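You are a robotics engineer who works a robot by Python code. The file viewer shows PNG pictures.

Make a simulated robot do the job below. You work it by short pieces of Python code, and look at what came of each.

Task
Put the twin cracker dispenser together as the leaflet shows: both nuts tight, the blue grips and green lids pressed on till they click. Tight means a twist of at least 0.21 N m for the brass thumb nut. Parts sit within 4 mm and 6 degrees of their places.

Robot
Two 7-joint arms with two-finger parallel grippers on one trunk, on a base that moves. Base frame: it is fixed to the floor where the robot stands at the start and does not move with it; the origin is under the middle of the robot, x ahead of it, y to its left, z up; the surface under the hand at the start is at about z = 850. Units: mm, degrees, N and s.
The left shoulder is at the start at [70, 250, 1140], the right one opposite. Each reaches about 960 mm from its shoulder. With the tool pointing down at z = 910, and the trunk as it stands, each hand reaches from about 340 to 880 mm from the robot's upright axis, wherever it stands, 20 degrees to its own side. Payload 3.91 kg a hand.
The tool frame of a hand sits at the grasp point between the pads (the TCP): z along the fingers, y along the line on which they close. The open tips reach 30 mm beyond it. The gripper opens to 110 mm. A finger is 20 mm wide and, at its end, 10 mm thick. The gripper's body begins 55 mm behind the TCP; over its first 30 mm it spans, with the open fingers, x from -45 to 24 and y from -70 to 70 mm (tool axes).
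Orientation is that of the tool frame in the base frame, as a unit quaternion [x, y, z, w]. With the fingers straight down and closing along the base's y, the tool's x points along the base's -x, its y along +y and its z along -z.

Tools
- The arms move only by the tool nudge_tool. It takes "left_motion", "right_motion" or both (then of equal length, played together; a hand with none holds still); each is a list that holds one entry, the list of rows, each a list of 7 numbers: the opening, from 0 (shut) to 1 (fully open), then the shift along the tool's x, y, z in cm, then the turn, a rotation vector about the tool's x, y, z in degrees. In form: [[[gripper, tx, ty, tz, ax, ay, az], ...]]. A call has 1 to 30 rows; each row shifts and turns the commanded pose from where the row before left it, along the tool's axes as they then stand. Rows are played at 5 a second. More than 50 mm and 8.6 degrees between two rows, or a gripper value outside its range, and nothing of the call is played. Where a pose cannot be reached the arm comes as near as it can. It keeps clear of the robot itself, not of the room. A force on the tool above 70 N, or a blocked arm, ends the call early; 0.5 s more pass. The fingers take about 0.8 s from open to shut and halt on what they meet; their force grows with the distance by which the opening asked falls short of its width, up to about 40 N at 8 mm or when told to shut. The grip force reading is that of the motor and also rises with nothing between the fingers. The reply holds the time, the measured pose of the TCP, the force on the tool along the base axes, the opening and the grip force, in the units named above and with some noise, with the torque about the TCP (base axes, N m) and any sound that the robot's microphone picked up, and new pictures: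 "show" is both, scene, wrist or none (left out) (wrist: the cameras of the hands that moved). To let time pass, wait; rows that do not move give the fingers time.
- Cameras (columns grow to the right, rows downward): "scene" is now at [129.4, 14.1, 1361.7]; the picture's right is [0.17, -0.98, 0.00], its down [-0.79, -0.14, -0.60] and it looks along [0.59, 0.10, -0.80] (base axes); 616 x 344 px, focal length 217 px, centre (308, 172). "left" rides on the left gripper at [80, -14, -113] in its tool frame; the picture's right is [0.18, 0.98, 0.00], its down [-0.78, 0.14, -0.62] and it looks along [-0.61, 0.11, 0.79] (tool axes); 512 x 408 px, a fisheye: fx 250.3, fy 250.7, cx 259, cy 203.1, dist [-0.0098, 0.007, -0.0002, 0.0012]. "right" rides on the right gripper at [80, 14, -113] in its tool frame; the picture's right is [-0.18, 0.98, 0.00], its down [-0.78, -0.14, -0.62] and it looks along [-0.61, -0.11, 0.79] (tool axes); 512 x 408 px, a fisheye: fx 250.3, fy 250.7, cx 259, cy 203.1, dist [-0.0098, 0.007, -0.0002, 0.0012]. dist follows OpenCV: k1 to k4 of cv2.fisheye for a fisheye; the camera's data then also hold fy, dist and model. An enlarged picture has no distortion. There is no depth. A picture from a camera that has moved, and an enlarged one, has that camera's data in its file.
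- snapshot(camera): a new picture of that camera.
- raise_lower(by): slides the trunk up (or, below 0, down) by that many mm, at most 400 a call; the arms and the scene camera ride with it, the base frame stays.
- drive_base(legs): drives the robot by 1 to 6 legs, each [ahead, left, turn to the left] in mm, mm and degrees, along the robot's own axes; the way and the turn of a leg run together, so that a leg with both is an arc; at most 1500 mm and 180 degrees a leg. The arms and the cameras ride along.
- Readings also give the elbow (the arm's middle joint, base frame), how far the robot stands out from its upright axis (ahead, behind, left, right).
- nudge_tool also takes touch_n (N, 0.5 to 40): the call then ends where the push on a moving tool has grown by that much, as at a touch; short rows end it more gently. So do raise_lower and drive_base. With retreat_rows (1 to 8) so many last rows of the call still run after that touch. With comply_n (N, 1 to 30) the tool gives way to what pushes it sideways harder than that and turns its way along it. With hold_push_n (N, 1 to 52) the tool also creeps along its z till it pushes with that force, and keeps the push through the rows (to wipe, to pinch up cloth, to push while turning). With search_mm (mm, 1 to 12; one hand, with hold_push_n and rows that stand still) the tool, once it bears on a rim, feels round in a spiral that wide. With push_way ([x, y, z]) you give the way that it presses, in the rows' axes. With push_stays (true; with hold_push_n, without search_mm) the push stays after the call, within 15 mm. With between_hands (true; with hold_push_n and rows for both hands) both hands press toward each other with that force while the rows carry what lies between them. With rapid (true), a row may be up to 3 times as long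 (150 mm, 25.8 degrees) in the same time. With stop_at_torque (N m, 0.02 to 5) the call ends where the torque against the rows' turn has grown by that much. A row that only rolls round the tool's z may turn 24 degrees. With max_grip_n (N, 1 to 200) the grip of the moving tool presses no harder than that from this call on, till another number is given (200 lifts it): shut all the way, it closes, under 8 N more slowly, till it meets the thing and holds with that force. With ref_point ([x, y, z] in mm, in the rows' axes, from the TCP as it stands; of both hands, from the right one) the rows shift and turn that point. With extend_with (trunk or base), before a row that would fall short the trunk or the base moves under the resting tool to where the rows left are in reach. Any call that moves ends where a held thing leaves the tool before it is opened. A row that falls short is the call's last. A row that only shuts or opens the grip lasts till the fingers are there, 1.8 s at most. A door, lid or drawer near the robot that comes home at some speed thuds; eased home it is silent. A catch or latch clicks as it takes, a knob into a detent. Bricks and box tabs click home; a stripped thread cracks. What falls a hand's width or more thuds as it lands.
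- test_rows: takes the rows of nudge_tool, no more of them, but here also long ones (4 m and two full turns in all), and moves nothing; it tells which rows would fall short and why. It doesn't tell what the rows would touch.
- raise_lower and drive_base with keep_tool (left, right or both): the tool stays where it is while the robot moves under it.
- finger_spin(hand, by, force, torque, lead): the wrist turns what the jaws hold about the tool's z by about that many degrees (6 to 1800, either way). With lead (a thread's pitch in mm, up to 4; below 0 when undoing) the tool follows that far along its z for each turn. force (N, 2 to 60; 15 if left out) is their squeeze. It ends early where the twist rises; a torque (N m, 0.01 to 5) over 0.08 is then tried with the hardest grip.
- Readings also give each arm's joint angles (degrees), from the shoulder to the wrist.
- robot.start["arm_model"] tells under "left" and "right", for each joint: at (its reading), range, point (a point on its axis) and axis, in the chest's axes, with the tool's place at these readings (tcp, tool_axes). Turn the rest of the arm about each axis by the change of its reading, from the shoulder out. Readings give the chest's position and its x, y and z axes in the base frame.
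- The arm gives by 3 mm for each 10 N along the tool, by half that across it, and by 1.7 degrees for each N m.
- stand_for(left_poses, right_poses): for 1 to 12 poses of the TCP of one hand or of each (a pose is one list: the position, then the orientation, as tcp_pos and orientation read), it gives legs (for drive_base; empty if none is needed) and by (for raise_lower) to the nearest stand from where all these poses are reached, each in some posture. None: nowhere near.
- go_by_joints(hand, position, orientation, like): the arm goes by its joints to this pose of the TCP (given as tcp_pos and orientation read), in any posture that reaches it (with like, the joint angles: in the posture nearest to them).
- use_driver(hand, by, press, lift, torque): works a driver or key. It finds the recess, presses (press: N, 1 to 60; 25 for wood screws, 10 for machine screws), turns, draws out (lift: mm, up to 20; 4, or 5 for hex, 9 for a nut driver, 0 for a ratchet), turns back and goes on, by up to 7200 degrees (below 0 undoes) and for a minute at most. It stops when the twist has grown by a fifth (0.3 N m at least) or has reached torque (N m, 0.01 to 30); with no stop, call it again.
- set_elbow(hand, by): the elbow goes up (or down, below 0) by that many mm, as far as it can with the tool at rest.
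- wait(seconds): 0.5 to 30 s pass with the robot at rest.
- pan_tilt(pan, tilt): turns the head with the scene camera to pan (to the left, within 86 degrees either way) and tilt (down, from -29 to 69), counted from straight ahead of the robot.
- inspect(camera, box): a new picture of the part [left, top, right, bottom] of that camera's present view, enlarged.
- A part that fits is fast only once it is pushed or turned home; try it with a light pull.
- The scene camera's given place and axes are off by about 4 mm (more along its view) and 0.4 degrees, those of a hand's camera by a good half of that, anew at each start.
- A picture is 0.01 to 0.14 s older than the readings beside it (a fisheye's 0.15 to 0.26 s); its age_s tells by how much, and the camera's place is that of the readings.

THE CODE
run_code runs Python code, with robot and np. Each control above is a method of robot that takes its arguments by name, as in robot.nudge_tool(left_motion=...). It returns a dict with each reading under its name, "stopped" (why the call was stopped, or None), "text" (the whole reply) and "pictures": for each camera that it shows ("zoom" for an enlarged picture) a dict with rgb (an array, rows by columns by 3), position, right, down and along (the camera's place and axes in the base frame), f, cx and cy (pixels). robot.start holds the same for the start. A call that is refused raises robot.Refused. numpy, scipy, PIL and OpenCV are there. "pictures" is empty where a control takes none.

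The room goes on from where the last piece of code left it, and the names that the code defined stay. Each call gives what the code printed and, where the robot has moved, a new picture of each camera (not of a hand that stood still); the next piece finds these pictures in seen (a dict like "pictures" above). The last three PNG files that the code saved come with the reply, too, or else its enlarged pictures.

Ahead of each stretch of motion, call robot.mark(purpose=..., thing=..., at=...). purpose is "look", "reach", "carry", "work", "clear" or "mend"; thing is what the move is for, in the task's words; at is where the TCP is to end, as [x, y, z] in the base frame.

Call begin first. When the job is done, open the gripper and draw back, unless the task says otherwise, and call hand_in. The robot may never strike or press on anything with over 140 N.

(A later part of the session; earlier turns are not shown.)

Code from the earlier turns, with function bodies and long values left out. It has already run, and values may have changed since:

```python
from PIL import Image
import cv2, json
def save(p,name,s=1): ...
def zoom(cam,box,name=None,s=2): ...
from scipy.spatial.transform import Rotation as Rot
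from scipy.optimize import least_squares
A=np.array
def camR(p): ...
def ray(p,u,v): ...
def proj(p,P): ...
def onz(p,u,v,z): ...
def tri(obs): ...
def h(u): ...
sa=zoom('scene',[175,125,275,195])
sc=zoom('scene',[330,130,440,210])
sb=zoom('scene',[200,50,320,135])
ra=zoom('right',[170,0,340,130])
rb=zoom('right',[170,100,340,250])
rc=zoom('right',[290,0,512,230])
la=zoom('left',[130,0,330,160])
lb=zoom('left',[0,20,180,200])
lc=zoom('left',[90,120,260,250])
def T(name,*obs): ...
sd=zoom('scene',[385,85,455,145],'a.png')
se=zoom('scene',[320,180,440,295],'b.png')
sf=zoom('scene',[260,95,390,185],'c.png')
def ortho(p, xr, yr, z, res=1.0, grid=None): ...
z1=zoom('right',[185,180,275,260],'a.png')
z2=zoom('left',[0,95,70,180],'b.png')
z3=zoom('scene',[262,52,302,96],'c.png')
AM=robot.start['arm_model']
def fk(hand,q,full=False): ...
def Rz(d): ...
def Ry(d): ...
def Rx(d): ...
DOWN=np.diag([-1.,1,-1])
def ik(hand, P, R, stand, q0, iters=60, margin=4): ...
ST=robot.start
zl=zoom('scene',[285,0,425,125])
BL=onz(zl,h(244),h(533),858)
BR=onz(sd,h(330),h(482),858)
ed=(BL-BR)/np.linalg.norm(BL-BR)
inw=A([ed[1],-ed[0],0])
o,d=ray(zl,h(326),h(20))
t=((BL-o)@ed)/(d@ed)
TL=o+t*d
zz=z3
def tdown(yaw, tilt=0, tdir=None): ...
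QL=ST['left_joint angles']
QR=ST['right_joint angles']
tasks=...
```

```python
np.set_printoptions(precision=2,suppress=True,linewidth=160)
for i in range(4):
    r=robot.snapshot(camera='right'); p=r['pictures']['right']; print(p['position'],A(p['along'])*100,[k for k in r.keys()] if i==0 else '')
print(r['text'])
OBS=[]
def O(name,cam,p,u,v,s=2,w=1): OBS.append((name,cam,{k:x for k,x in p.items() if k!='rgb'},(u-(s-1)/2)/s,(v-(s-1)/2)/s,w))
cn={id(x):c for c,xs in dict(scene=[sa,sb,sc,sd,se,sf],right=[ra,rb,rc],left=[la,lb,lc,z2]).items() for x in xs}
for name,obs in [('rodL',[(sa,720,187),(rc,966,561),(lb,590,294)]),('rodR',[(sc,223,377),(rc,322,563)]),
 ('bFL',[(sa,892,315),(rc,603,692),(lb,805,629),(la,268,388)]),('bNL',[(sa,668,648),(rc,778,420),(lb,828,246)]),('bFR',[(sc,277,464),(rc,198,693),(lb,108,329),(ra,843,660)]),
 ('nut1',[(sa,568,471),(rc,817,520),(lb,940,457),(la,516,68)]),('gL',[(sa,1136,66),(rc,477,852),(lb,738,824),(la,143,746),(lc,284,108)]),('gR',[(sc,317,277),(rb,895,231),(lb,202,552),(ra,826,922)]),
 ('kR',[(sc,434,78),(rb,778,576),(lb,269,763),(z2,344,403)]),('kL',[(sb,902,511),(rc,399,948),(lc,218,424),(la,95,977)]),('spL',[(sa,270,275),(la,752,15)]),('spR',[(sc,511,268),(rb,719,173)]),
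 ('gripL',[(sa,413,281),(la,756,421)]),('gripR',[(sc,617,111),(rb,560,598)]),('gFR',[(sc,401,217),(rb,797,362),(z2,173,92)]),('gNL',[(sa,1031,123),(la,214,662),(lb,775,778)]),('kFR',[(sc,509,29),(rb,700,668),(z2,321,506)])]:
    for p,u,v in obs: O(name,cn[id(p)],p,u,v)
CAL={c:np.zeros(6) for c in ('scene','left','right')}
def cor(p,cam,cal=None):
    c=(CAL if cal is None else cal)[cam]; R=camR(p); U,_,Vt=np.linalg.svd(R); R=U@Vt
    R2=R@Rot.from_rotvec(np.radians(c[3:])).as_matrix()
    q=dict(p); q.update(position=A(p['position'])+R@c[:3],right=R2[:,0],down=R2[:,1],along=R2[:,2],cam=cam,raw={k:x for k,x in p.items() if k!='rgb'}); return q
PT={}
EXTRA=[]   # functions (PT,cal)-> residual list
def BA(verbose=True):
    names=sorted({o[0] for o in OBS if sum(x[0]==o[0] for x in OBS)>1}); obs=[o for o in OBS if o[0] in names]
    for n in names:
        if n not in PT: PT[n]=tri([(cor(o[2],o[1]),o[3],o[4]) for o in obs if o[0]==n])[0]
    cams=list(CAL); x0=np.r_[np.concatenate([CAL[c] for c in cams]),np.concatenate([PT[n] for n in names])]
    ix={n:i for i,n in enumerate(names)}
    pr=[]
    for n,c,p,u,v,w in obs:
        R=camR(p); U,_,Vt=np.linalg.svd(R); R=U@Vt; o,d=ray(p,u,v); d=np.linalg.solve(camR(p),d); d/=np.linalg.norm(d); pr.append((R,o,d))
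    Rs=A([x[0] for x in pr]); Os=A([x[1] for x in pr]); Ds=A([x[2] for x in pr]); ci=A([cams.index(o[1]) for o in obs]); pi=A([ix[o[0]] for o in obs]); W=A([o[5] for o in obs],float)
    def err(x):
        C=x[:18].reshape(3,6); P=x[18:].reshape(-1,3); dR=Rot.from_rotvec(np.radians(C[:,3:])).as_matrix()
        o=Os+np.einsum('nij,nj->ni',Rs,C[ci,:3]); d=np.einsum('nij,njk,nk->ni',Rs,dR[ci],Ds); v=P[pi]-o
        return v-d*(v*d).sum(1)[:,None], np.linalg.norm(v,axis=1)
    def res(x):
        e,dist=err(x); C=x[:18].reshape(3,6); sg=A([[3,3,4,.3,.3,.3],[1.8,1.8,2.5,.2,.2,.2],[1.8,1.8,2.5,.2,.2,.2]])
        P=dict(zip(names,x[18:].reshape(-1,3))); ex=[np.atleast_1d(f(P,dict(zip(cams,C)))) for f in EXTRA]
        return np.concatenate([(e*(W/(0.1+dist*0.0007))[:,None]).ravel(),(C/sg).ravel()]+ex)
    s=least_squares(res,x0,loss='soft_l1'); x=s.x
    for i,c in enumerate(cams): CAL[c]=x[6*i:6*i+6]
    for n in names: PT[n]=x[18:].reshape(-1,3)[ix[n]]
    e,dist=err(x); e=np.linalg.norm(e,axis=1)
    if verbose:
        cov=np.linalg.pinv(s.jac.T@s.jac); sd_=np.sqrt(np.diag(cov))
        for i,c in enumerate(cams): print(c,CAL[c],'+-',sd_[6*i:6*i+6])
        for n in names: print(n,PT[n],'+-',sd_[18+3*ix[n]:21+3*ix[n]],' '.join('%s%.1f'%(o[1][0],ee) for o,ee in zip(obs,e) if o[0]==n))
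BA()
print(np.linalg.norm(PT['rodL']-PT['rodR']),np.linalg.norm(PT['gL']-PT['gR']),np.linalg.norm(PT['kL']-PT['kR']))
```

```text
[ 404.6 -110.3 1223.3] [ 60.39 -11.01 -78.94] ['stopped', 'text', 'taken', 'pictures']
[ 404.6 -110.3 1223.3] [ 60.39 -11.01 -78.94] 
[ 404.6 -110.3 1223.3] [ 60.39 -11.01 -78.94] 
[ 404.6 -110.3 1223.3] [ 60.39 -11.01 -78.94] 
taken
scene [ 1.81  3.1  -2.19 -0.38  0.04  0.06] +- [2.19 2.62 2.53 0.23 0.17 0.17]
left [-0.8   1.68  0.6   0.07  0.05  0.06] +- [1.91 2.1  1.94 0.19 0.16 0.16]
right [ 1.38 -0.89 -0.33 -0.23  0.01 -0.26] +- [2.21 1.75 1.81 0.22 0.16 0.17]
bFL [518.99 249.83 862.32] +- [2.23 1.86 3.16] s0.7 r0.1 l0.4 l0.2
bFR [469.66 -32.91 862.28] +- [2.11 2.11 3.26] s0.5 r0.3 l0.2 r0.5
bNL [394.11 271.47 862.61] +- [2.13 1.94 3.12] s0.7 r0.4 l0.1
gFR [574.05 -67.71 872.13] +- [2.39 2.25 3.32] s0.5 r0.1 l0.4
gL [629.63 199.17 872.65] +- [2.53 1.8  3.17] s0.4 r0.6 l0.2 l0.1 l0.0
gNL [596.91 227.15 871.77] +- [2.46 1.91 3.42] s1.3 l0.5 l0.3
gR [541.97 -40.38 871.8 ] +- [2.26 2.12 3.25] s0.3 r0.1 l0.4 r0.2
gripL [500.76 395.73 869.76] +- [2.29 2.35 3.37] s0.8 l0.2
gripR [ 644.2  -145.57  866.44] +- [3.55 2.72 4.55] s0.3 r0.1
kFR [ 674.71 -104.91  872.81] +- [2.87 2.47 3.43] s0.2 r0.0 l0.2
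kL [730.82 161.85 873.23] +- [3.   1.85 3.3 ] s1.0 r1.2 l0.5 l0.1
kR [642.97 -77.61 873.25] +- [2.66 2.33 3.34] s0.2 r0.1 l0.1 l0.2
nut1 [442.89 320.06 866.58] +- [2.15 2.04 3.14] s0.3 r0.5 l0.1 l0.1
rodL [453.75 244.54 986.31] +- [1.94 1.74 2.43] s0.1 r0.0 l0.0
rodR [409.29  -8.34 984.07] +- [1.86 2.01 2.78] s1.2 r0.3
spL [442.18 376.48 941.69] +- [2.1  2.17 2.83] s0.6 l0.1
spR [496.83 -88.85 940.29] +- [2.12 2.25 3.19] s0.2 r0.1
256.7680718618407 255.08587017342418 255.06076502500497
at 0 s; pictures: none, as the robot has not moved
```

```python
from scipy.spatial.transform import Slerp
LAST=dict(robot.start)
def upd(r):
    for k,v in r.items():
        if k not in('pictures','text'): LAST[k]=v
    return r
def pose(hd): return A(LAST[hd+'_tcp_pos'],float),Rot.from_quat(LAST[hd+'_orientation']).as_matrix()
GRIP={'left':1.0,'right':1.0}
def dense(P0,R0,g0,wps,blend):
    Ps=[A(P0,float)];Rs=[R0];gs=[g0];bl=[0]
    for w in wps:
        Ps.append(A(w[0],float)); Rs.append(Rs[-1] if len(w)<2 or w[1] is None else w[1]); gs.append(gs[-1] if len(w)<3 or w[2] is None else w[2]); bl.append(w[3] if len(w)>3 else blend)
    n=len(Ps)-1; sl=Slerp(np.arange(n+1),Rot.from_matrix(A(Rs))); Ps=A(Ps)
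    lin=lambda s:np.stack([np.interp(s,np.arange(n+1),Ps[:,k]) for k in range(3)],-1)
    s=np.linspace(0,n,200*n+1); P=lin(s); L=np.maximum(np.linalg.norm(np.diff(Ps,axis=0),axis=1),1e-6)
    for i in range(1,n):
        a=min(bl[i]/L[i-1],.5); b=min(bl[i]/L[i],.5)
        if a<=0 or b<=0: continue
        m=(s>i-a)&(s<i+b); t=np.where(s[m]<i,(s[m]-(i-a))/a/2,.5+(s[m]-i)/b/2)[:,None]
        P[m]=(1-t)**2*lin(i-a)+2*t*(1-t)*Ps[i]+t**2*lin(i+b)
    return s,P,sl,np.interp(s,np.arange(n+1),gs)
def plan(hd,wps,v=42,w=7.6,blend=40,N=None,start=None,ease=3):
    P0,R0=pose(hd) if start is None else start
    s,P,sl,g=dense(P0,R0,GRIP[hd],wps,blend); R=sl(s)
    c=np.maximum(np.maximum(np.linalg.norm(np.diff(P,axis=0),axis=1)/v,np.degrees((R[:-1].inv()*R[1:]).magnitude())/w),np.abs(np.diff(g))/.25)+1e-9
    c=np.r_[0,np.cumsum(c)]
    def prof(n):
        k=np.arange(n); return np.minimum(1,np.minimum((k+1)/(ease),(n-k)/(ease+.5)))
    n=1
    while prof(n).sum()<c[-1]: n+=1
    if N: n=max(n,N)
    pr=np.r_[0,np.cumsum(prof(n))]; pr*=c[-1]/pr[-1]; sk=np.clip(np.interp(pr,c,s),0,s[-1])
    Pk=np.stack([np.interp(sk,s,P[:,k]) for k in range(3)],1); Rk=sl(sk); gk=np.interp(sk,s,g)
    rows=[]
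    for i in range(n):
        t=Rk[i].inv().apply(Pk[i+1]-Pk[i])/10; a=np.degrees((Rk[i].inv()*Rk[i+1]).as_rotvec())
        rows.append([float(np.clip(gk[i+1],0,1))]+[float(x) for x in t]+[float(x) for x in a])
    return rows
def yawtilt(R):
    z=R[:,2]; x=-R[:,0]; return 'yaw %.2f lean(x,y) %.2f %.2f'%(np.degrees(np.arctan2(-R[0,1],R[1,1])),np.degrees(np.arcsin(z[0])),np.degrees(np.arcsin(z[1])))
def rep(r,hds):
    for hd in hds:
        P,R=pose(hd); print(hd,'t',LAST['time'],P,yawtilt(R),'| w',LAST[hd+'_gripper_width'],'gf',LAST[hd+'_grasp_force'],'F',LAST[hd+'_wrist_force'],'T',LAST[hd+'_torque'],'q',np.round(LAST[hd+'_joint angles']).astype(int).tolist())
    std=('time','left_','right_','trunk','robot x','stands','chest','head')
    ex=[l for l in r['text'].split('\n') if not l.startswith(std)]
    if r.get('stopped') or ex: print('  >>',r.get('stopped'),ex)
def play(rows,quiet=False,**kw):
    n=max(len(x) for x in rows.values()); k=int(np.ceil(n/30)); m=int(np.ceil(n/k))
    for i in range(0,n,m):
        r=upd(robot.nudge_tool(**{hd+'_motion':[x[i:i+m]] for hd,x in rows.items()},**kw))
        for hd,x in rows.items(): GRIP[hd]=x[i:i+m][-1][0]
        if r.get('stopped'): break
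    if not quiet: rep(r,list(rows))
    return r
def test(rows):
    n=max(len(x) for x in rows.values())
    if n>30:
        out={}
        for hd,x in rows.items():
            y=[]
            for i in range(0,n,3):
                R=Rot.identity(); t=np.zeros(3)
                for row in x[i:i+3]: t=t+R.apply(row[1:4]); R=R*Rot.from_rotvec(np.radians(row[4:]))
                y.append([row[0]]+t.tolist()+np.degrees(R.as_rotvec()).tolist())
            out[hd]=y
        rows=out
    return robot.test_rows(**{hd+'_motion':[x] for hd,x in rows.items()})['text']
def mk(left=None,right=None,hold=0,**k):
    d={hd:w for hd,w in (('left',left),('right',right)) if w is not None}
    N=max(len(plan(hd,w,**k)) for hd,w in d.items())
    rows={hd:plan(hd,w,N=N,**k) for hd,w in d.items()}
    for hd in rows: rows[hd]+=[[rows[hd][-1][0],0,0,0,0,0,0]]*hold
    return rows
def go(left=None,right=None,v=42,w=7.6,blend=40,hold=0,ease=3,**kw):
    return play(mk(left,right,hold,v=v,w=w,blend=blend,ease=ease),**kw)
def grip(hd,wid,n=1,**kw): return play({hd:[[wid/110,0,0,0,0,0,0]]*n},**kw)
def mark(p,t,at): robot.mark(purpose=p,thing=t,at=[float(round(x,1)) for x in at])
def drive_to(x,y,hd_,**kw):
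    x0,y0,h0=LAST['robot x, y, heading']; th=hd_-h0; d=Rz(-(h0+th/2))@A([x-x0,y-y0,0]); d/=np.sinc(np.radians(th)/2/np.pi)
    r=upd(robot.drive_base(legs=[[float(d[0]),float(d[1]),float(th)]],**kw)); print('base',LAST['robot x, y, heading'],LAST['chest position']); rep(r,['left','right']); return r
for D,cz in [(450,1140),(450,1220)]:
    stand=(433-D*np.cos(np.radians(10)),118+D*np.sin(np.radians(10)),-10,cz); print('D',D,stand)
    for hd,n,P,R in tasks[4:]+[('left','black',[687,42,890],tdown(70)),('left','spL',[442,376,930],tdown(-10))]:
        if n.endswith('L-') or n.endswith('R+'): continue
        q,e,el=ik(hd,P,R,stand,QL if hd=='left' else QR,150,margin=2); print('  ',n,e,q.round(),el.round())
```

```text
D 450 (np.float64(-10.163488855493597), np.float64(196.14167995011866), -10, 1140)
   cup far 0.2 [  81.   29.  -77.   55. -102.   93. -150.] [ 336. -295. 1090.]
   cup near 0.0 [  69.   71.  -74.  139.  -98.   92. -108.] [  88. -452. 1092.]
   hous near 0.1 [ 72.  52. -78. 136. -99.  97. -98.] [ 208. -404. 1066.]
   grey L+ 0.0 [  72.   13.  -74.   84. -108.   99.  -33.] [ 485.  434. 1028.]
   grey R- 0.0 [  78.   17.  -83.   86. -101.   93.  -12.] [ 373. -222. 1065.]
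   put L+ 0.0 [ 82.  18. -73. 113. -91. 106.   4.] [ 497.  470. 1097.]
   put R- 0.3 [ 90.  20. -81. 113. -86.  98.   3.] [ 371. -242. 1147.]
   nutL 0.0 [ 78.  38. -69. 123. -90. 107. -96.] [ 458.  602. 1083.]
   nutR 0.0 [ 83.  38. -74. 123. -88. 103. -96.] [ 292. -348. 1107.]
   black 0.2 [  77.    1.  -73.   53. -110.   95.  -50.] [ 484.  351. 1055.]
   spL 0.0 [  67.   61.  -68.  133.  -97.   98. -111.] [ 354.  732. 1068.]
D 450 (np.float64(-10.163488855493597), np.float64(196.14167995011866), -10, 1220)
   cup far 0.1 [  76.   27.  -78.   51. -103.   86. -151.] [ 335. -285. 1134.]
   cup near 0.0 [  61.   70.  -81.  136. -110.   84. -108.] [  87. -448. 1147.]
   hous near 0.0 [  65.   52.  -84.  133. -111.   90. -100.] [ 196. -401. 1111.]
   grey L+ 0.1 [  66.   12.  -76.   80. -115.   94.  -36.] [ 469.  433. 1064.]
   grey R- 0.3 [  71.   16.  -84.   82. -108.   88.  -14.] [ 363. -215. 1099.]
   put L+ 0.0 [  73.   19.  -76.  114. -101.  104.    1.] [ 485.  477. 1116.]
   put R- 0.0 [ 82.  20. -85. 113. -96.  95.   3.] [ 367. -243. 1169.]
   nutL 0.0 [  70.   39.  -73.  123. -100.  102.  -99.] [ 444.  611. 1120.]
   nutR 0.0 [ 76.  39. -79. 123. -98.  97. -98.] [ 280. -351. 1145.]
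   black 0.1 [  71.   -0.  -74.   49. -114.   89.  -53.] [ 471.  343. 1096.]
   spL 0.0 [  59.   61.  -74.  130. -108.   91. -113.] [ 343.  733. 1118.]
at 0 s; pictures: none, as the robot has not moved
```

```python
mark('reach','grey plate',[633,479,1098])
r=drive_to(-10,196,-10)
print(r['text'])
```

```text
base [-11.7, 197.0, -10.0] [-7.9, 198.2, 1139.9]
left t 2.0 [ 632.4  479.1 1097.3] yaw -9.87 lean(x,y) -0.13 -0.22 | w 110.1 gf 0.0 F [-0.2, 0.7, -0.2] T [0.02, 0.01, 0.01] q [86, 57, -61, 95, -90, 115, -143]
right t 2.0 [ 444.    -9.  1110.7] yaw -10.10 lean(x,y) -0.13 -0.22 | w 110.1 gf 0.0 F [0.1, 0.8, 0.1] T [-0.01, 0.01, -0.02] q [93, 35, -68, 113, -78, 111, -99]
time: 2.0
left_tcp_pos: [632.4, 479.1, 1097.3]
left_orientation: [0.086, 0.996, -0.002, -0.001]
left_wrist_force: [-0.2, 0.7, -0.2]
left_torque: [0.02, 0.01, 0.01]
left_gripper_width: 110.1
left_grasp_force: 0.0
left_joint angles: [85.7, 56.8, -61.1, 94.8, -90.4, 115.2, -142.7]
left_elbow: [385.3, 708.6, 1130.8]
right_tcp_pos: [444.0, -9.0, 1110.7]
right_orientation: [0.088, 0.996, -0.002, -0.001]
right_wrist_force: [0.1, 0.8, 0.1]
right_torque: [-0.01, 0.01, -0.02]
right_gripper_width: 110.1
right_grasp_force: 0.0
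right_joint angles: [93.2, 34.7, -67.9, 113.1, -77.7, 110.8, -98.8]
right_elbow: [308.9, -328.8, 1164.7]
trunk travel left (down, up): [-575.0, 365.0]
robot x, y, heading: [-11.7, 197.0, -10.0]
stands out: [644.0, 290.0, 660.0, 539.0]
chest position: [-7.9, 198.2, 1139.9]
chest axes: [[0.9849, -0.1728, -0.0038], [0.1728, 0.985, -0.0017], [0.004, 0.001, 1.0]]
head pan, tilt: [10.0, 52.7]
at 2 s; pictures: scene, right, left
```

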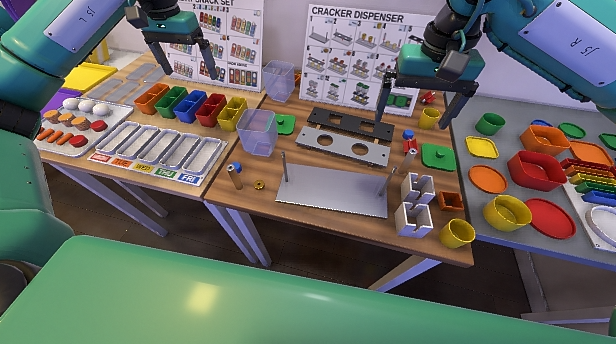

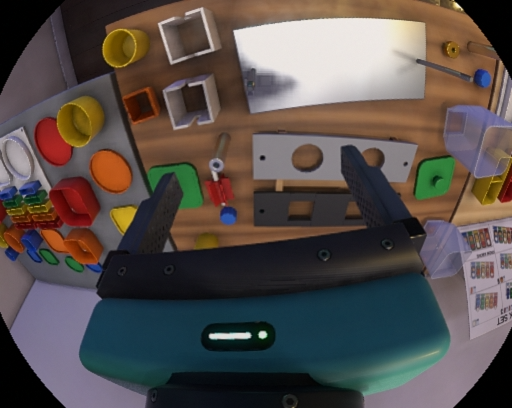

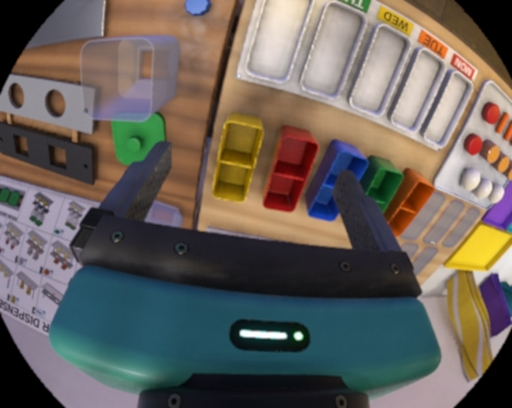

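```python
s1=zoom('scene',[255,50,325,110],'a.png')
s2=zoom('scene',[205,95,475,270],'b.png')
s3=zoom('scene',[360,10,450,120],'c.png')
```

```text
at 2 s; pictures: a.png, b.png, c.png
```

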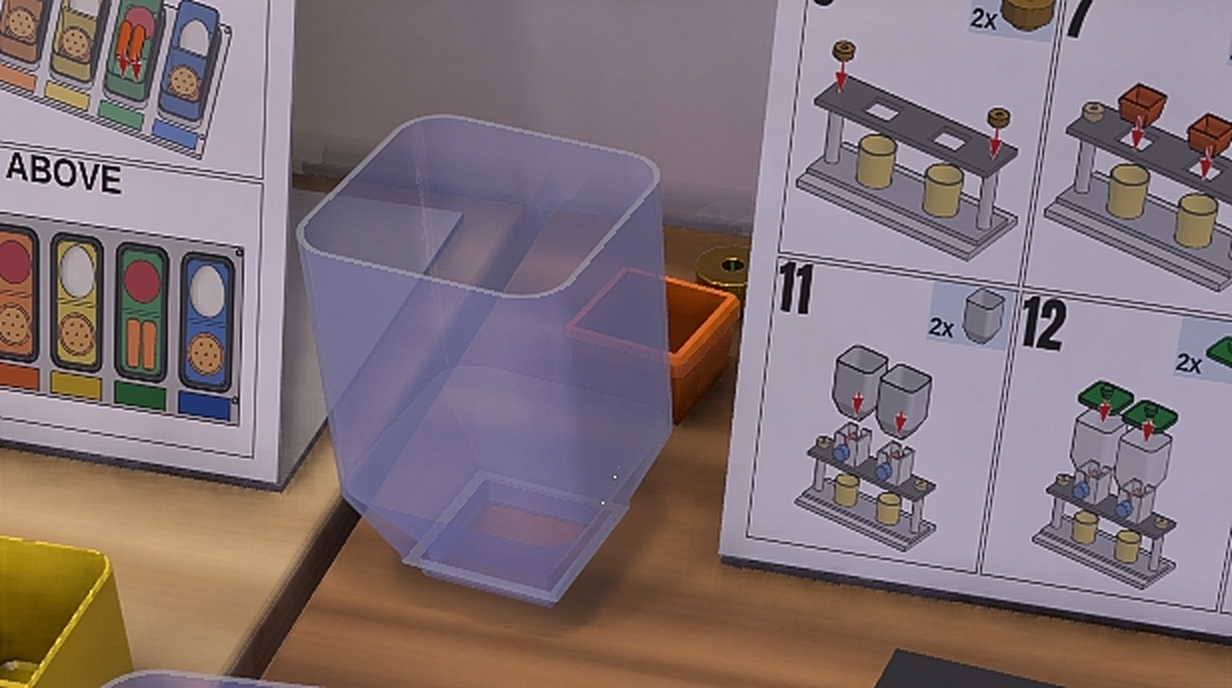

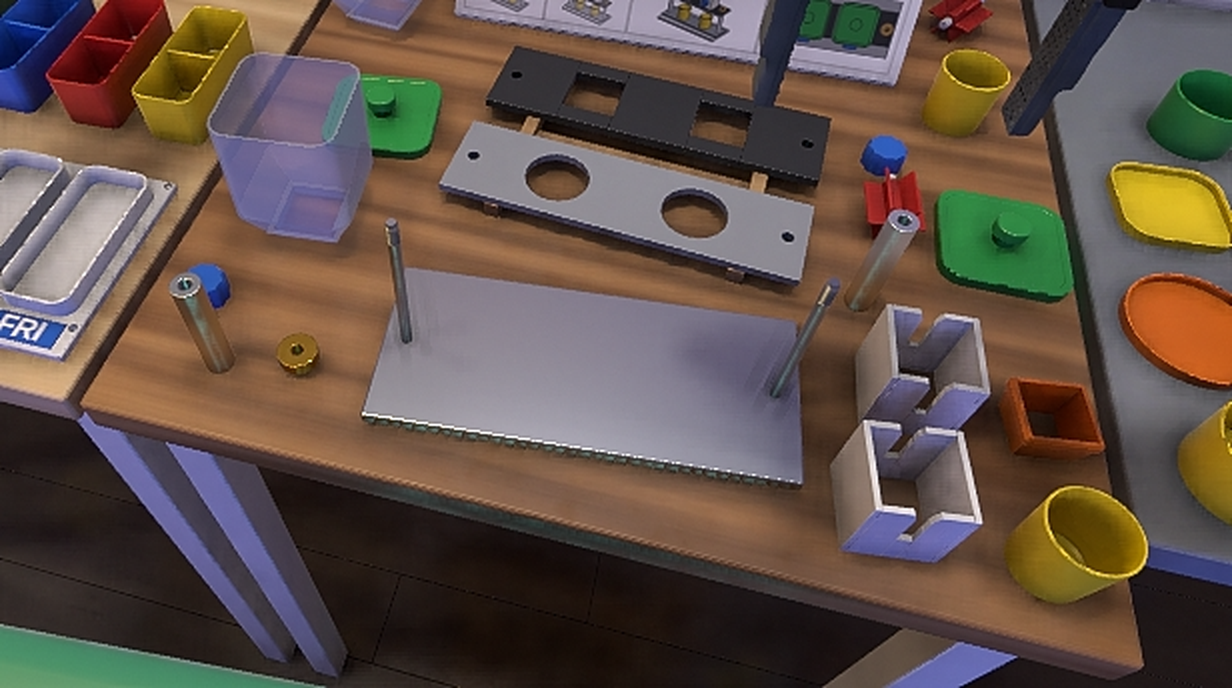

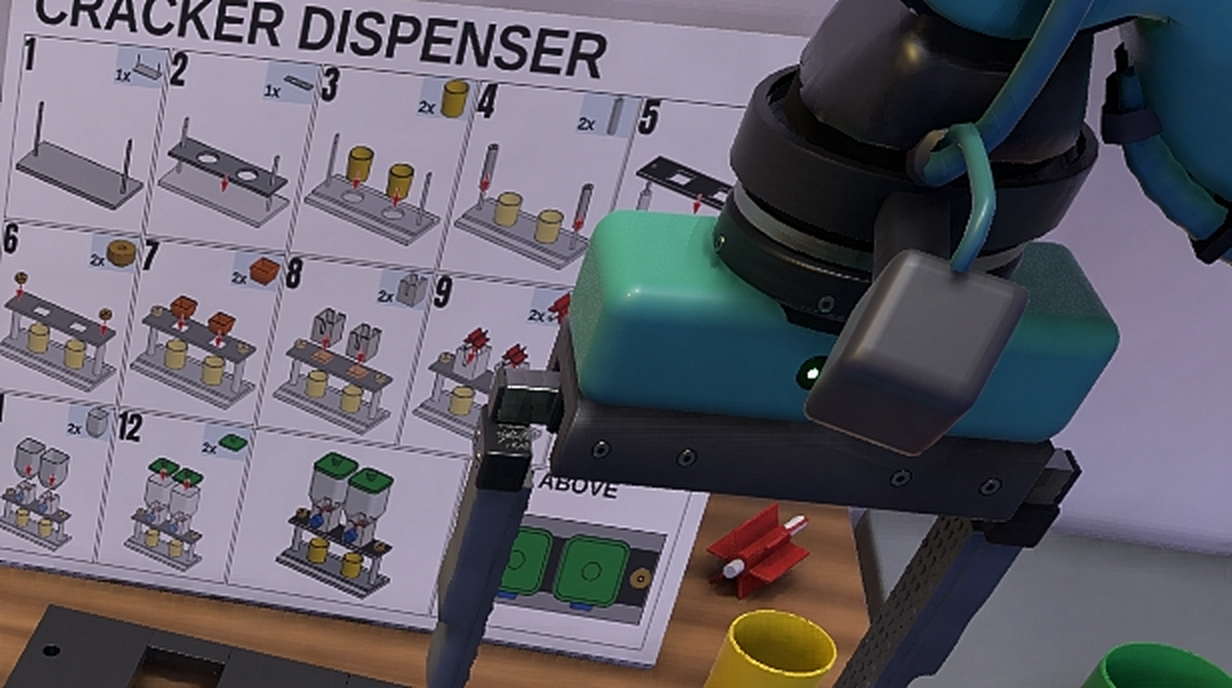

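```python
from scipy.ndimage import map_coordinates, gaussian_filter
def snap(cam): return cor(robot.snapshot(camera=cam)['pictures'][cam],cam)
def look(cam,P,half=15,base=None):
    b=snap(cam) if base is None else base
    uv=proj(b,P); d=np.linalg.norm(A(P)-b['position']); H,W=b['rgb'].shape[:2]
    hp=max(half/d*b['f'],8)
    if cam=='scene': hp=max(hp*d/((A(P)-b['position'])@b['along']),8)
    u=np.clip(uv[0],hp,W-hp); v=np.clip(uv[1],hp,H-hp)
    box=[int(max(0,round(u-hp))),int(max(0,round(v-hp))),int(min(W,round(u+hp))),int(min(H,round(v+hp)))]
    return cor(robot.inspect(camera=cam,box=box)['pictures']['zoom'],cam)
def circ(C,r,n=48,R=np.eye(3),a0=0,a1=360):
    t=np.radians(np.linspace(a0,a1,n,endpoint=(a1-a0)<360)); return A(C)+(r*np.stack([np.cos(t),np.sin(t),0*t],1))@R.T
def edges(p,pts,tans,srch,sig=1.0):
    # strongest colour edge along the picture normal, within srch px
    if '_g' not in p: p['_g']=gaussian_filter(p['rgb'].astype(float),(sig,sig,0))
    uv=proj(p,pts); t=proj(p,pts+tans*.1)-uv; t/=np.linalg.norm(t,axis=1)[:,None]; n=np.stack([t[:,1],-t[:,0]],1)
    s=np.arange(-srch-1,srch+1.01,.5); G=0
    xy=uv[:,None,:]+s[None,:,None]*n[:,None,:]
    for k in range(3):
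        I=sum(map_coordinates(p['_g'][...,k],[xy[...,1]+o*t[:,1:2],xy[...,0]+o*t[:,0:1]],order=1,mode='nearest') for o in(-1.5,0,1.5))/3
        G=G+np.gradient(I,axis=1)**2
    G=np.sqrt(G)*np.exp(-(s/srch)**2*.4); i=np.clip(G.argmax(1),1,len(s)-2); j=np.arange(len(uv))
    a,b,c=G[j,i-1],G[j,i],G[j,i+1]; off=s[i]+.5*np.clip(.5*(a-c)/(a-2*b+c-1e-9),-1,1)
    H,W=p['rgb'].shape[:2]; ok=(uv[:,0]>2)&(uv[:,1]>2)&(uv[:,0]<W-3)&(uv[:,1]<H-3)
    return uv+off[:,None]*n,n,b*ok
def fitcirc(p,C,r,srch=(2,1,.5),R=np.eye(3),fixr=False,a0=0,a1=360):
    C=A(C,float).copy()
    for sm in srch:
        pts=circ(C,r,60,R,a0,a1); tn=np.cross(R[:,2],pts-C)/r
        sc_=np.linalg.norm(proj(p,C+p['right'])-proj(p,C))
        e,n,g=edges(p,pts,tn,max(2,sm*sc_)); wt=np.clip(g/(np.median(g)+1e-6),0,1)
        f=lambda x:((proj(p,circ(C+R[:,:2]@x[:2],r+(0 if fixr else x[2]),60,R,a0,a1))-e)*n).sum(1)*wt
        s=least_squares(f,[0,0,0],loss='cauchy',f_scale=.7); C=C+R[:,:2]@s.x[:2]; r=r+(0 if fixr else s.x[2])
    return C,r,float(np.median(np.abs(s.fun))/sc_)
def tile(p,C,half,curves=(),label='',size=340,pts=()):
    uv=proj(p,C); sc_=max(np.linalg.norm(proj(p,A(C)+p['right'])-uv),np.linalg.norm(proj(p,A(C)+p['down'])-uv)); k=size/(2*half*sc_)
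    M=A([[k,0,size/2-k*uv[0]],[0,k,size/2-k*uv[1]]]); im=cv2.warpAffine(p['rgb'],M,(size,size),flags=cv2.INTER_CUBIC)
    for c in curves:
        for x in proj(p,c)@M[:,:2].T+M[:,2]: cv2.circle(im,(int(round(x[0]*16)),int(round(x[1]*16))),12,(255,0,255),-1,cv2.LINE_AA,4)
    for c in pts:
        x=proj(p,c)@M[:,:2].T+M[:,2]; cv2.drawMarker(im,(int(round(x[0])),int(round(x[1]))),(0,255,0),cv2.MARKER_CROSS,9,1)
    cv2.putText(im,label,(3,14),0,.5,(255,255,0),1,cv2.LINE_AA); return im
def sheet(ts,name='a.png',cols=4):
    ts=list(ts)
    while len(ts)%cols and len(ts)>cols: ts.append(np.zeros_like(ts[0]))
    Image.fromarray(np.vstack([np.hstack(ts[i:i+cols]) for i in range(0,len(ts),cols)])).save(name)
def addobs(name,p,C,w=1):
    uv=proj(p,C); OBS.append((name,p['cam'],p['raw'],uv[0],uv[1],w))
RAD=dict(gL=5,gR=5,kL=5,kR=5,rodL=2.8,rodR=2.8,spL=10,spR=10,nut1=3.8)
def meas(items,name='a.png',cols=4,size=300,srch=(2,1,.5)):
    ts=[];out=[];bs={}
    for cam,n in items:
        if cam not in bs: bs[cam]=snap(cam)
        r0=RAD[n]; p=look(cam,PT[n],max(14,r0*1.8),bs[cam]); C,r,e=fitcirc(p,PT[n],r0,srch)
        print(len(out),cam,n,C,'d',(C-PT[n])[:2],'r %.2f e %.2f'%(r,e)); out.append((n,p,C))
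        ts.append(tile(p,C,max(9,r0*1.5),[circ(C,r,24)],'%d %s %s'%(len(ts),cam,n),size,[C]))
    sheet(ts,name,cols); return out
print('nut2',onz(cor(s1,'scene'),h(732),h(265),866.5))
M=meas([('scene',n) for n in ('gL','gR','kL','kR','rodL','rodR','spL','spR','nut1')]+[('right',n) for n in ('gL','gR','kR','rodL','rodR','spR','nut1')]+[('left',n) for n in ('gL','gR','kL','kR')],cols=5,size=260)
```

```text
nut2 [1014.37  220.46  866.5 ]
0 scene gL [628.77 200.1  872.65] d [-0.86  0.93] r 4.86 e 0.02
1 scene gR [540.83 -39.74 871.8 ] d [-1.14  0.64] r 4.88 e 0.02
2 scene kL [730.77 162.93 873.23] d [-0.05  1.08] r 4.79 e 0.02
3 scene kR [641.76 -76.74 873.25] d [-1.21  0.87] r 4.81 e 0.03
4 scene rodL [452.9  245.25 986.31] d [-0.84  0.71] r 2.94 e 0.01
5 scene rodR [409.86  -7.23 984.07] d [0.58 1.1 ] r 2.97 e 0.02
6 scene spL [440.75 377.23 941.69] d [-1.43  0.75] r 9.88 e 0.01
7 scene spR [495.64 -88.28 940.29] d [-1.19  0.58] r 9.96 e 0.03
8 scene nut1 [441.75 320.84 866.58] d [-1.14  0.77] r 4.41 e 0.02
9 right gL [629.69 199.57 872.65] d [0.06 0.4 ] r 4.86 e 0.01
10 right gR [542.4  -40.37 871.8 ] d [0.43 0.01] r 4.88 e 0.02
11 right kR [643.69 -77.54 873.25] d [0.72 0.07] r 4.83 e 0.02
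12 right rodL [454.13 245.61 986.31] d [0.38 1.06] r 2.96 e 0.01
13 right rodR [409.06  -8.58 984.07] d [-0.22 -0.24] r 2.79 e 0.14
14 right spR [497.44 -88.9  940.29] d [ 0.61 -0.05] r 9.88 e 0.03
15 right nut1 [442.74 320.28 866.58] d [-0.16  0.22] r 4.47 e 0.04
16 left gL [630.23 200.44 872.65] d [0.6  1.27] r 4.93 e 0.02
17 left gR [541.89 -42.47 871.8 ] d [-0.08 -2.1 ] r 4.54 e 0.04
18 left kL [732.36 162.45 873.23] d [1.55 0.6 ] r 4.83 e 0.02
19 left kR [644.1  -79.99 873.25] d [ 1.13 -2.38] r 4.84 e 0.02
at 2 s; pictures: a.png
```

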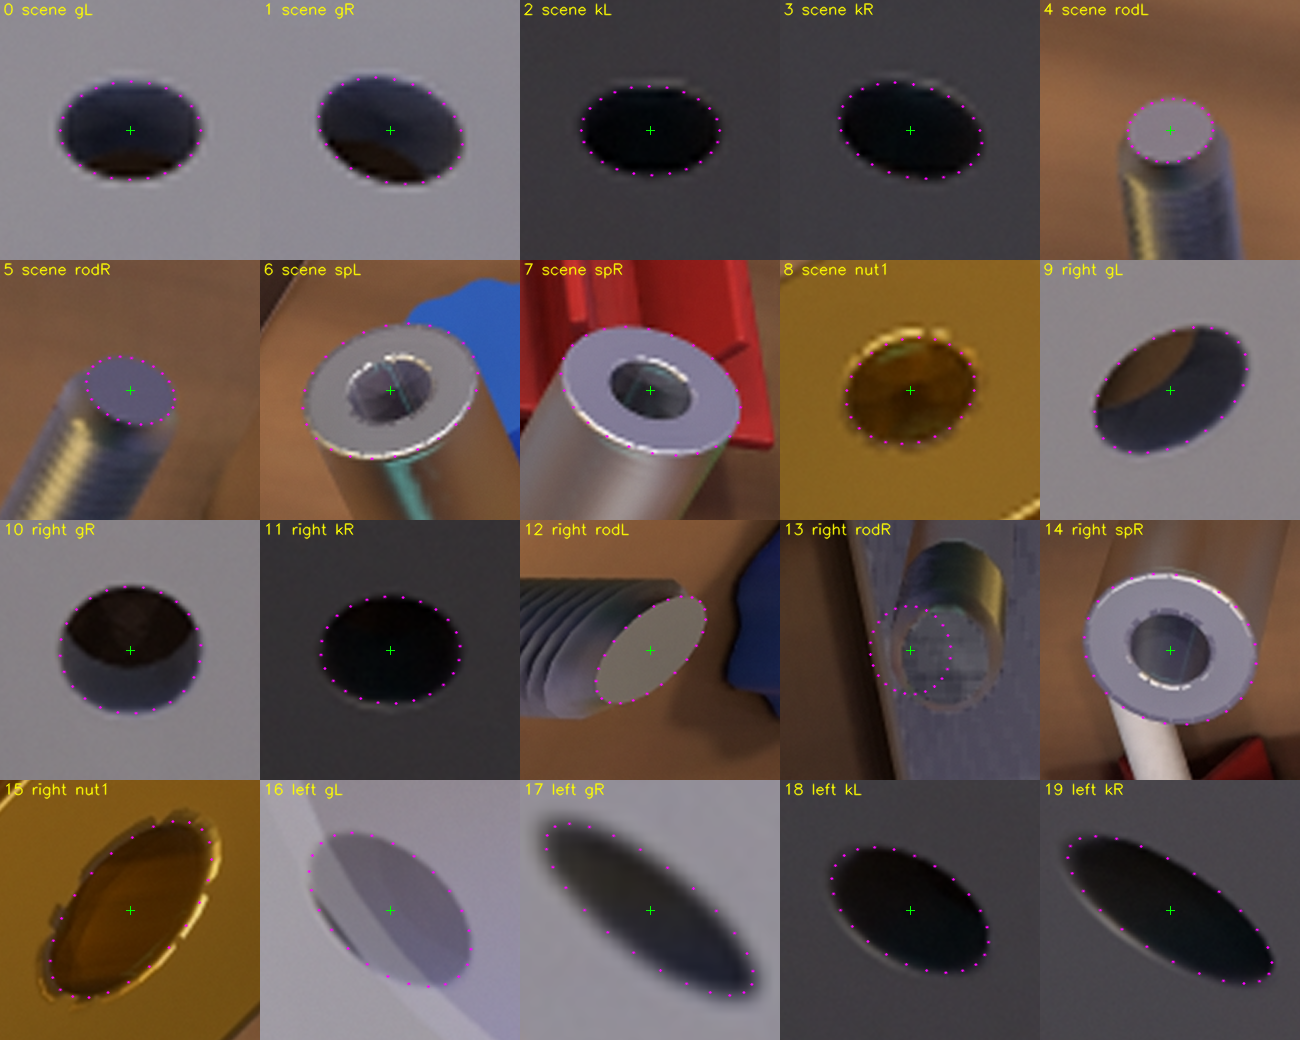

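```python
n,p,C=M[13]; C,r,e=fitcirc(p,C+A([0.4,2.3,0]),2.95,(.6,.3),fixr=True); print(C,r,e); M[13]=(n,p,C)
ts=[tile(p,C,9,[circ(C,r,24)],'rodR',260,[C])]
RAD.update(gL=4.86,gR=4.86,kL=4.83,kR=4.83,rodL=2.96,rodR=2.96,spL=9.9,spR=9.9,nut1=4.45)
# refit the circles of the first pose from the stored pictures
store=[sa,sb,sc,sd,se,sf,ra,rb,rc,la,lb,lc,z2]
for i,o in enumerate(OBS):
    if o[0] in RAD:
        pp=[x for x in store if x['f']==o[2]['f'] and x['cx']==o[2]['cx'] and x['cy']==o[2]['cy']][0]; p=cor(pp,o[1])
        C0=onz(p,o[3],o[4],PT[o[0]][2]); C,r,e=fitcirc(p,C0,RAD[o[0]],(1,.5),fixr=True); uv=proj(p,C)
        if np.linalg.norm(C-C0)<1.0: OBS[i]=(o[0],o[1],o[2],uv[0],uv[1],1)
        else: print('kept',o[0],o[1],C-C0)
    else: OBS[i]=o[:5]+(0.6,)
for n,p,C in M: addobs(n,p,C)
EXTRA[:]=[lambda P,c:[(P['rodL'][2]-P['rodR'][2])/.3,(P['gL'][2]-P['gR'][2])/.3,(P['kL'][2]-P['kR'][2])/.3,(P['spL'][2]-P['spR'][2])/.3,(P['bFL'][2]-P['bFR'][2])/.5,(P['bFL'][2]-P['bNL'][2])/.5]]
BA(); print(np.linalg.norm(PT['rodL']-PT['rodR']),np.linalg.norm(PT['gL']-PT['gR']),np.linalg.norm(PT['kL']-PT['kR']))
sheet(ts)
```

```text
[410.06  -6.36 984.07] 2.95 0.06962125036632898
kept rodL right [0.92 1.51 0.  ]
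kept rodR right [-0.26 -2.55  0.  ]
kept kL right [2.03 1.02 0.  ]
scene [ 1.69  1.69 -3.04 -0.49  0.15  0.  ] +- [1.71 1.94 2.31 0.17 0.11 0.09]
left [ 0.05  2.69  1.88  0.11 -0.01  0.07] +- [1.17 1.8  1.8  0.16 0.1  0.11]
right [-0.06 -0.45  0.35 -0.2   0.   -0.19] +- [1.35 1.47 1.83 0.17 0.11 0.1 ]
bFL [520.12 250.08 860.77] +- [1.56 1.15 2.15] s1.2 r0.1 l0.4 l0.3
bFR [470.4  -34.01 860.82] +- [1.63 1.25 2.17] s1.0 r0.4 l0.2 r0.4
bNL [394.79 271.86 860.82] +- [1.83 1.33 2.14] s0.6 r0.5 l0.1
gFR [575.2  -69.04 870.72] +- [1.5  1.23 2.41] s0.2 r0.2 l0.2
gL [631.49 198.99 870.68] +- [1.29 0.96 2.24] s0.2 r0.3 l0.2 l0.1 l0.1 s0.4 r0.2 l0.5
gNL [598.44 227.16 869.79] +- [1.52 1.31 2.92] s1.7 l0.5 l0.4
gR [542.85 -41.8  870.75] +- [1.42 1.14 2.23] s0.1 r0.2 l0.6 r0.2 s0.4 r0.2 l0.9
gripL [501.99 396.59 867.68] +- [1.71 1.42 2.78] s1.2 l0.3
gripR [ 643.32 -146.83  867.95] +- [3.51 1.51 4.8 ] s0.6 r0.2
kFR [ 676.25 -106.47  871.31] +- [1.49 1.26 2.57] s0.5 r0.3 l0.1
kL [733.27 161.48 871.53] +- [1.18 0.93 2.38] s0.6 r1.6 l0.2 l0.2 s0.3 l0.8
kR [644.53 -79.28 871.58] +- [1.28 1.16 2.37] s0.2 r0.1 l0.5 l0.4 s0.2 r0.3 l1.5
nut1 [443.64 320.66 864.58] +- [1.69 1.21 2.08] s0.1 r0.6 l0.1 l0.1 s0.4 r0.1
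rodL [454.71 244.71 985.31] +- [1.51 1.09 1.91] s0.2 r0.1 l0.1 s0.3 r0.2
rodR [409.86  -8.19 985.2 ] +- [1.59 1.24 1.93] s0.4 r2.2 s0.1 r0.5
spL [442.53 377.28 939.95] +- [1.65 1.27 1.98] s0.2 l0.1 s0.2
spR [497.32 -90.36 939.94] +- [1.51 1.23 1.99] s0.1 r0.0 s0.3 r0.1
256.85007320622503 256.59080535259335 256.5973700470767
at 2 s; pictures: a.png
```

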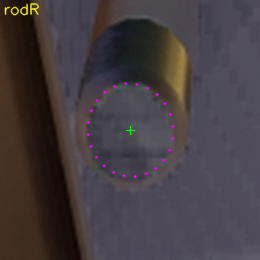

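```python
def drop(name,cam,k=0):
    i=[i for i,o in enumerate(OBS) if o[0]==name and o[1]==cam][k]; OBS.pop(i)
drop('rodR','right'); drop('kL','right'); drop('gNL','scene'); BA(False)
def seg(a,b,n=14,m=.08):
    a=A(a,float);b=A(b,float);t=np.linspace(m,1-m,n)[:,None]; return a+(b-a)*t, np.tile((b-a)/np.linalg.norm(b-a),(n,1))
def cat(l): return np.vstack([x[0] for x in l]),np.vstack([x[1] for x in l])
def rect(C,yaw,a,b,n=14,m=.08,R=None):
    R=Rz(yaw) if R is None else R; c=[A(C)+R@A([sx*a/2,sy*b/2,0]) for sx,sy in((1,1),(-1,1),(-1,-1),(1,-1))]
    return cat([seg(c[i],c[(i+1)%4],n,m) for i in range(4)])
def ring(C,r,n=48,R=np.eye(3),a0=0,a1=360):
    pts=circ(C,r,n,R,a0,a1); return pts,np.cross(R[:,2],pts-A(C))/r
def fitm(pics,model,x0,free=None,srch=(3,1.5,.7,.4),mask=None,verbose=True):
    x=A(x0,float).copy(); free=list(range(len(x))) if free is None else list(free)
    for sm in srch:
        pts,tn=model(x); E=[]
        for p in pics:
            c=pts.mean(0); sc_=np.linalg.norm(proj(p,c+p['right'])-proj(p,c)); e,n,g=edges(p,pts,tn,max(1.5,sm*sc_))
            wt=np.clip(g/(np.median(g[g>0])+1e-6),0,1)
            if mask is not None: wt=wt*mask(p,pts)
            E.append((e,n,wt,sc_))
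        def f(y):
            xx=x.copy(); xx[free]=y; q=model(xx)[0]
            return np.concatenate([((proj(p,q)-e)*n).sum(1)*wt/sc_ for p,(e,n,wt,sc_) in zip(pics,E)]+[(y-x[free])*.02])
        s=least_squares(f,x[free],loss='cauchy',f_scale=max(.15,sm/4)); x[free]=s.x
    if verbose: print('fit',x,'med err %.2f'%np.median(np.abs(s.fun[np.abs(s.fun)>1e-9])))
    return x
OBJ={}
gc=(PT['gL']+PT['gR'])/2; kc=(PT['kL']+PT['kR'])/2
ps=[look('scene',gc,150),look('right',gc,150)]
m_rect=lambda x:rect(x[:3],x[3],x[4],x[5])
xg=fitm(ps,m_rect,[*gc,-20.2,76,290],[0,1,3,4,5])
ts=[tile(p,gc,160,[m_rect(xg)[0]],'grey',420) for p in ps]
ps=[look('scene',kc,150)]
xk=fitm(ps,m_rect,[*kc,-20.2,76,290],[0,1,3,4,5]); ts+=[tile(p,kc,160,[m_rect(xk)[0]],'black',420) for p in ps]
m_ring=lambda x:ring(x[:3],x[3])
d=(PT['gL']-PT['gR']); d/=np.linalg.norm(d)
for s_ in(1,-1):
    c=gc+s_*56*d; p=look('scene',c,40); x=fitm([p],m_ring,[*c,26],[0,1,3],(5,2,1,.4)); print('hole at',(x[:3]-gc)@d)
s2c=cor(s2,'scene')
for n,(u,v) in dict(cupN=(1094,530),cupF=(975,71)).items():
    c=onz(s2c,h(u),h(v),912); ps=[look('scene',c,45)]+([look('right',c,45)] if n=='cupN' else [cor(z1,'right')])
    x=fitm(ps,m_ring,[*c,26],None,(8,4,2,1,.5)); OBJ[n]=x; ts+=[tile(p,x[:3],45,[m_ring(x)[0]],n,420) for p in ps][:2 if n=='cupN' else 1]
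sheet(ts,cols=3)
print(gc,kc,PT['rodL'],PT['rodR'])
```

```text
fit [586.95  79.11 871.13 -20.17  80.14 286.6 ] med err 0.05
fit [688.52  41.81 872.23 -20.18  80.43 286.48] med err 0.02
fit [606.14 131.46 871.11  26.21] med err 0.03
hole at 56.05430810913589
fit [567.4   26.12 871.14  26.21] med err 0.04
hole at -56.19112165115444
fit [ 296.64 -154.25  904.45   26.01] med err 0.13
fit [ 699.52 -223.63  906.21   25.79] med err 0.10
[587.08  78.75 871.13] [688.72  41.4  872.23] [454.57 244.71 985.62] [409.99  -7.61 985.64]
at 2 s; pictures: a.png
```

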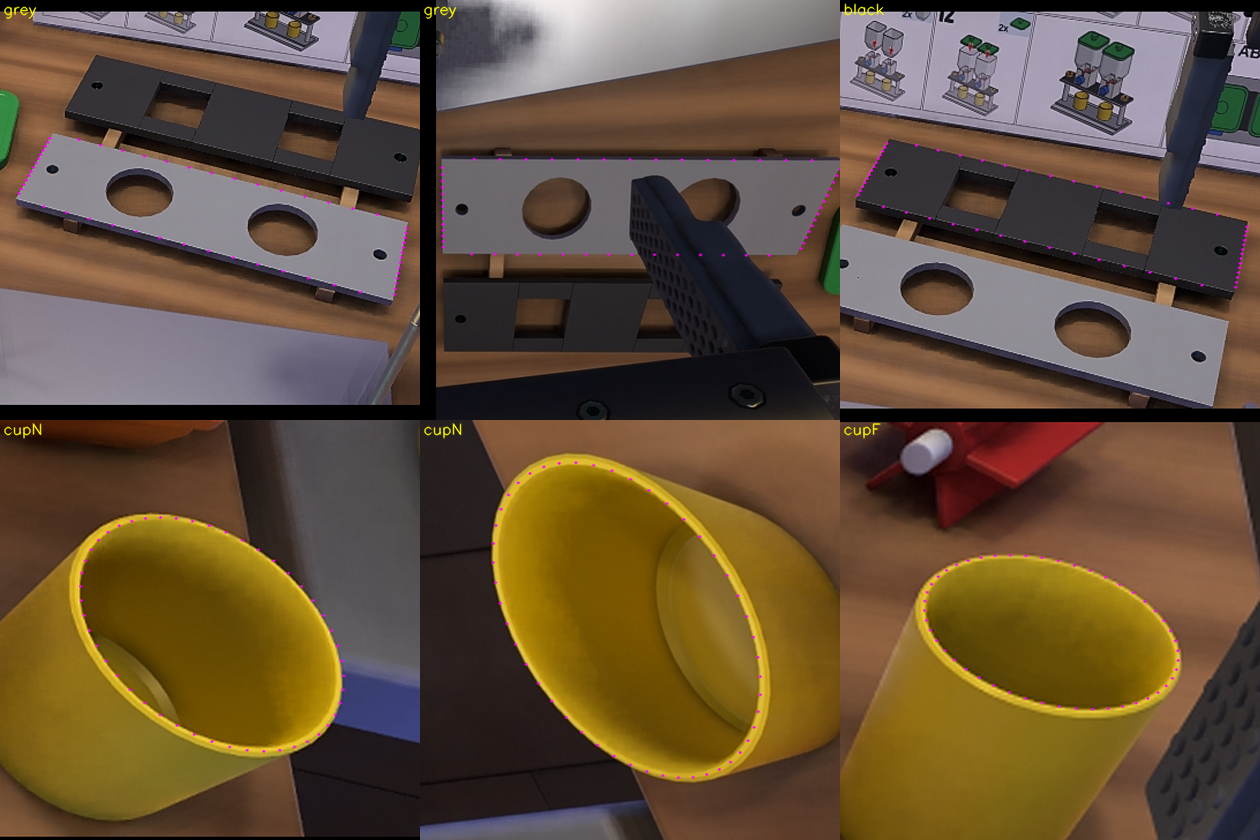

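```python
rows=mk(left=[([610,230,1060],tdown(40),.9),([587,79,1010],tdown(69.8),96/110),([587,79,950],)],right=[([320,-135,1060],tdown(-10),.8),([297,-154,990],None,76/110)])
print(len(rows['left'])); t=test(rows); print(t)
```

```text
15
every row is in reach
at 2 s; pictures: scene
```

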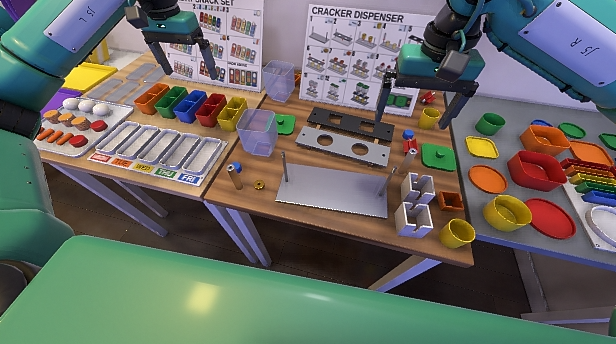

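```python
mark('reach','grey plate',[587,79,950])
r=play(rows); print(LAST['chest position'],LAST['robot x, y, heading'])
M=meas([('left',n) for n in ('gR','kR','spR')]+[('right',n) for n in ('rodR','rodL','spR','gR')]+[('scene',n) for n in ('rodL','rodR','gL')],cols=5,size=240,srch=(3,1.5,.5))
```

```text
left t 6.3 [585.9  78.8 949.8] yaw 69.64 lean(x,y) -0.13 0.19 | w 96.1 gf 0.1 F [0.8, -0.2, -0.3] T [0.0, 0.0, -0.03] q [89, 14, -88, 85, -92, 92, -30]
right t 6.3 [ 297.7 -154.9  989.5] yaw -9.87 lean(x,y) 0.04 0.46 | w 75.8 gf 0.0 F [-0.6, 0.3, 0.5] T [-0.01, 0.0, 0.01] q [91, 73, -82, 141, -83, 95, -112]
  >> None ["left joints allow a turn about the tool's z of: [140.0, -200.0]", "right joints allow a turn about the tool's z of: [280.0, -60.0]"]
[-8.7, 194.2, 1140.0] [-11.7, 196.8, -10.0]
0 left gR [542.81 -41.58 871.16] d [0. 0.] r 4.86 e 0.00
1 left kR [644.3  -78.9  872.23] d [0. 0.] r 4.83 e 0.00
2 left spR [497.38 -90.1  940.19] d [0. 0.] r 9.90 e 0.00
3 right rodR [409.8   -8.83 985.64] d [-0.2  -1.23] r 3.92 e 0.01
4 right rodL [454.57 244.71 985.62] d [0. 0.] r 2.96 e 0.00
5 right spR [497.03 -90.8  940.19] d [-0.36 -0.7 ] r 8.87 e 0.18
6 right gR [541.33 -41.65 871.16] d [-1.48 -0.08] r 4.74 e 0.11
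7 scene rodL [454.38 244.38 985.62] d [-0.19 -0.34] r 2.97 e 0.02
8 scene rodR [409.83  -8.17 985.64] d [-0.16 -0.56] r 2.96 e 0.01
9 scene gL [631.03 198.59 871.09] d [-0.32 -0.48] r 4.87 e 0.02
at 6 s; pictures: scene, right, left, a.png
```

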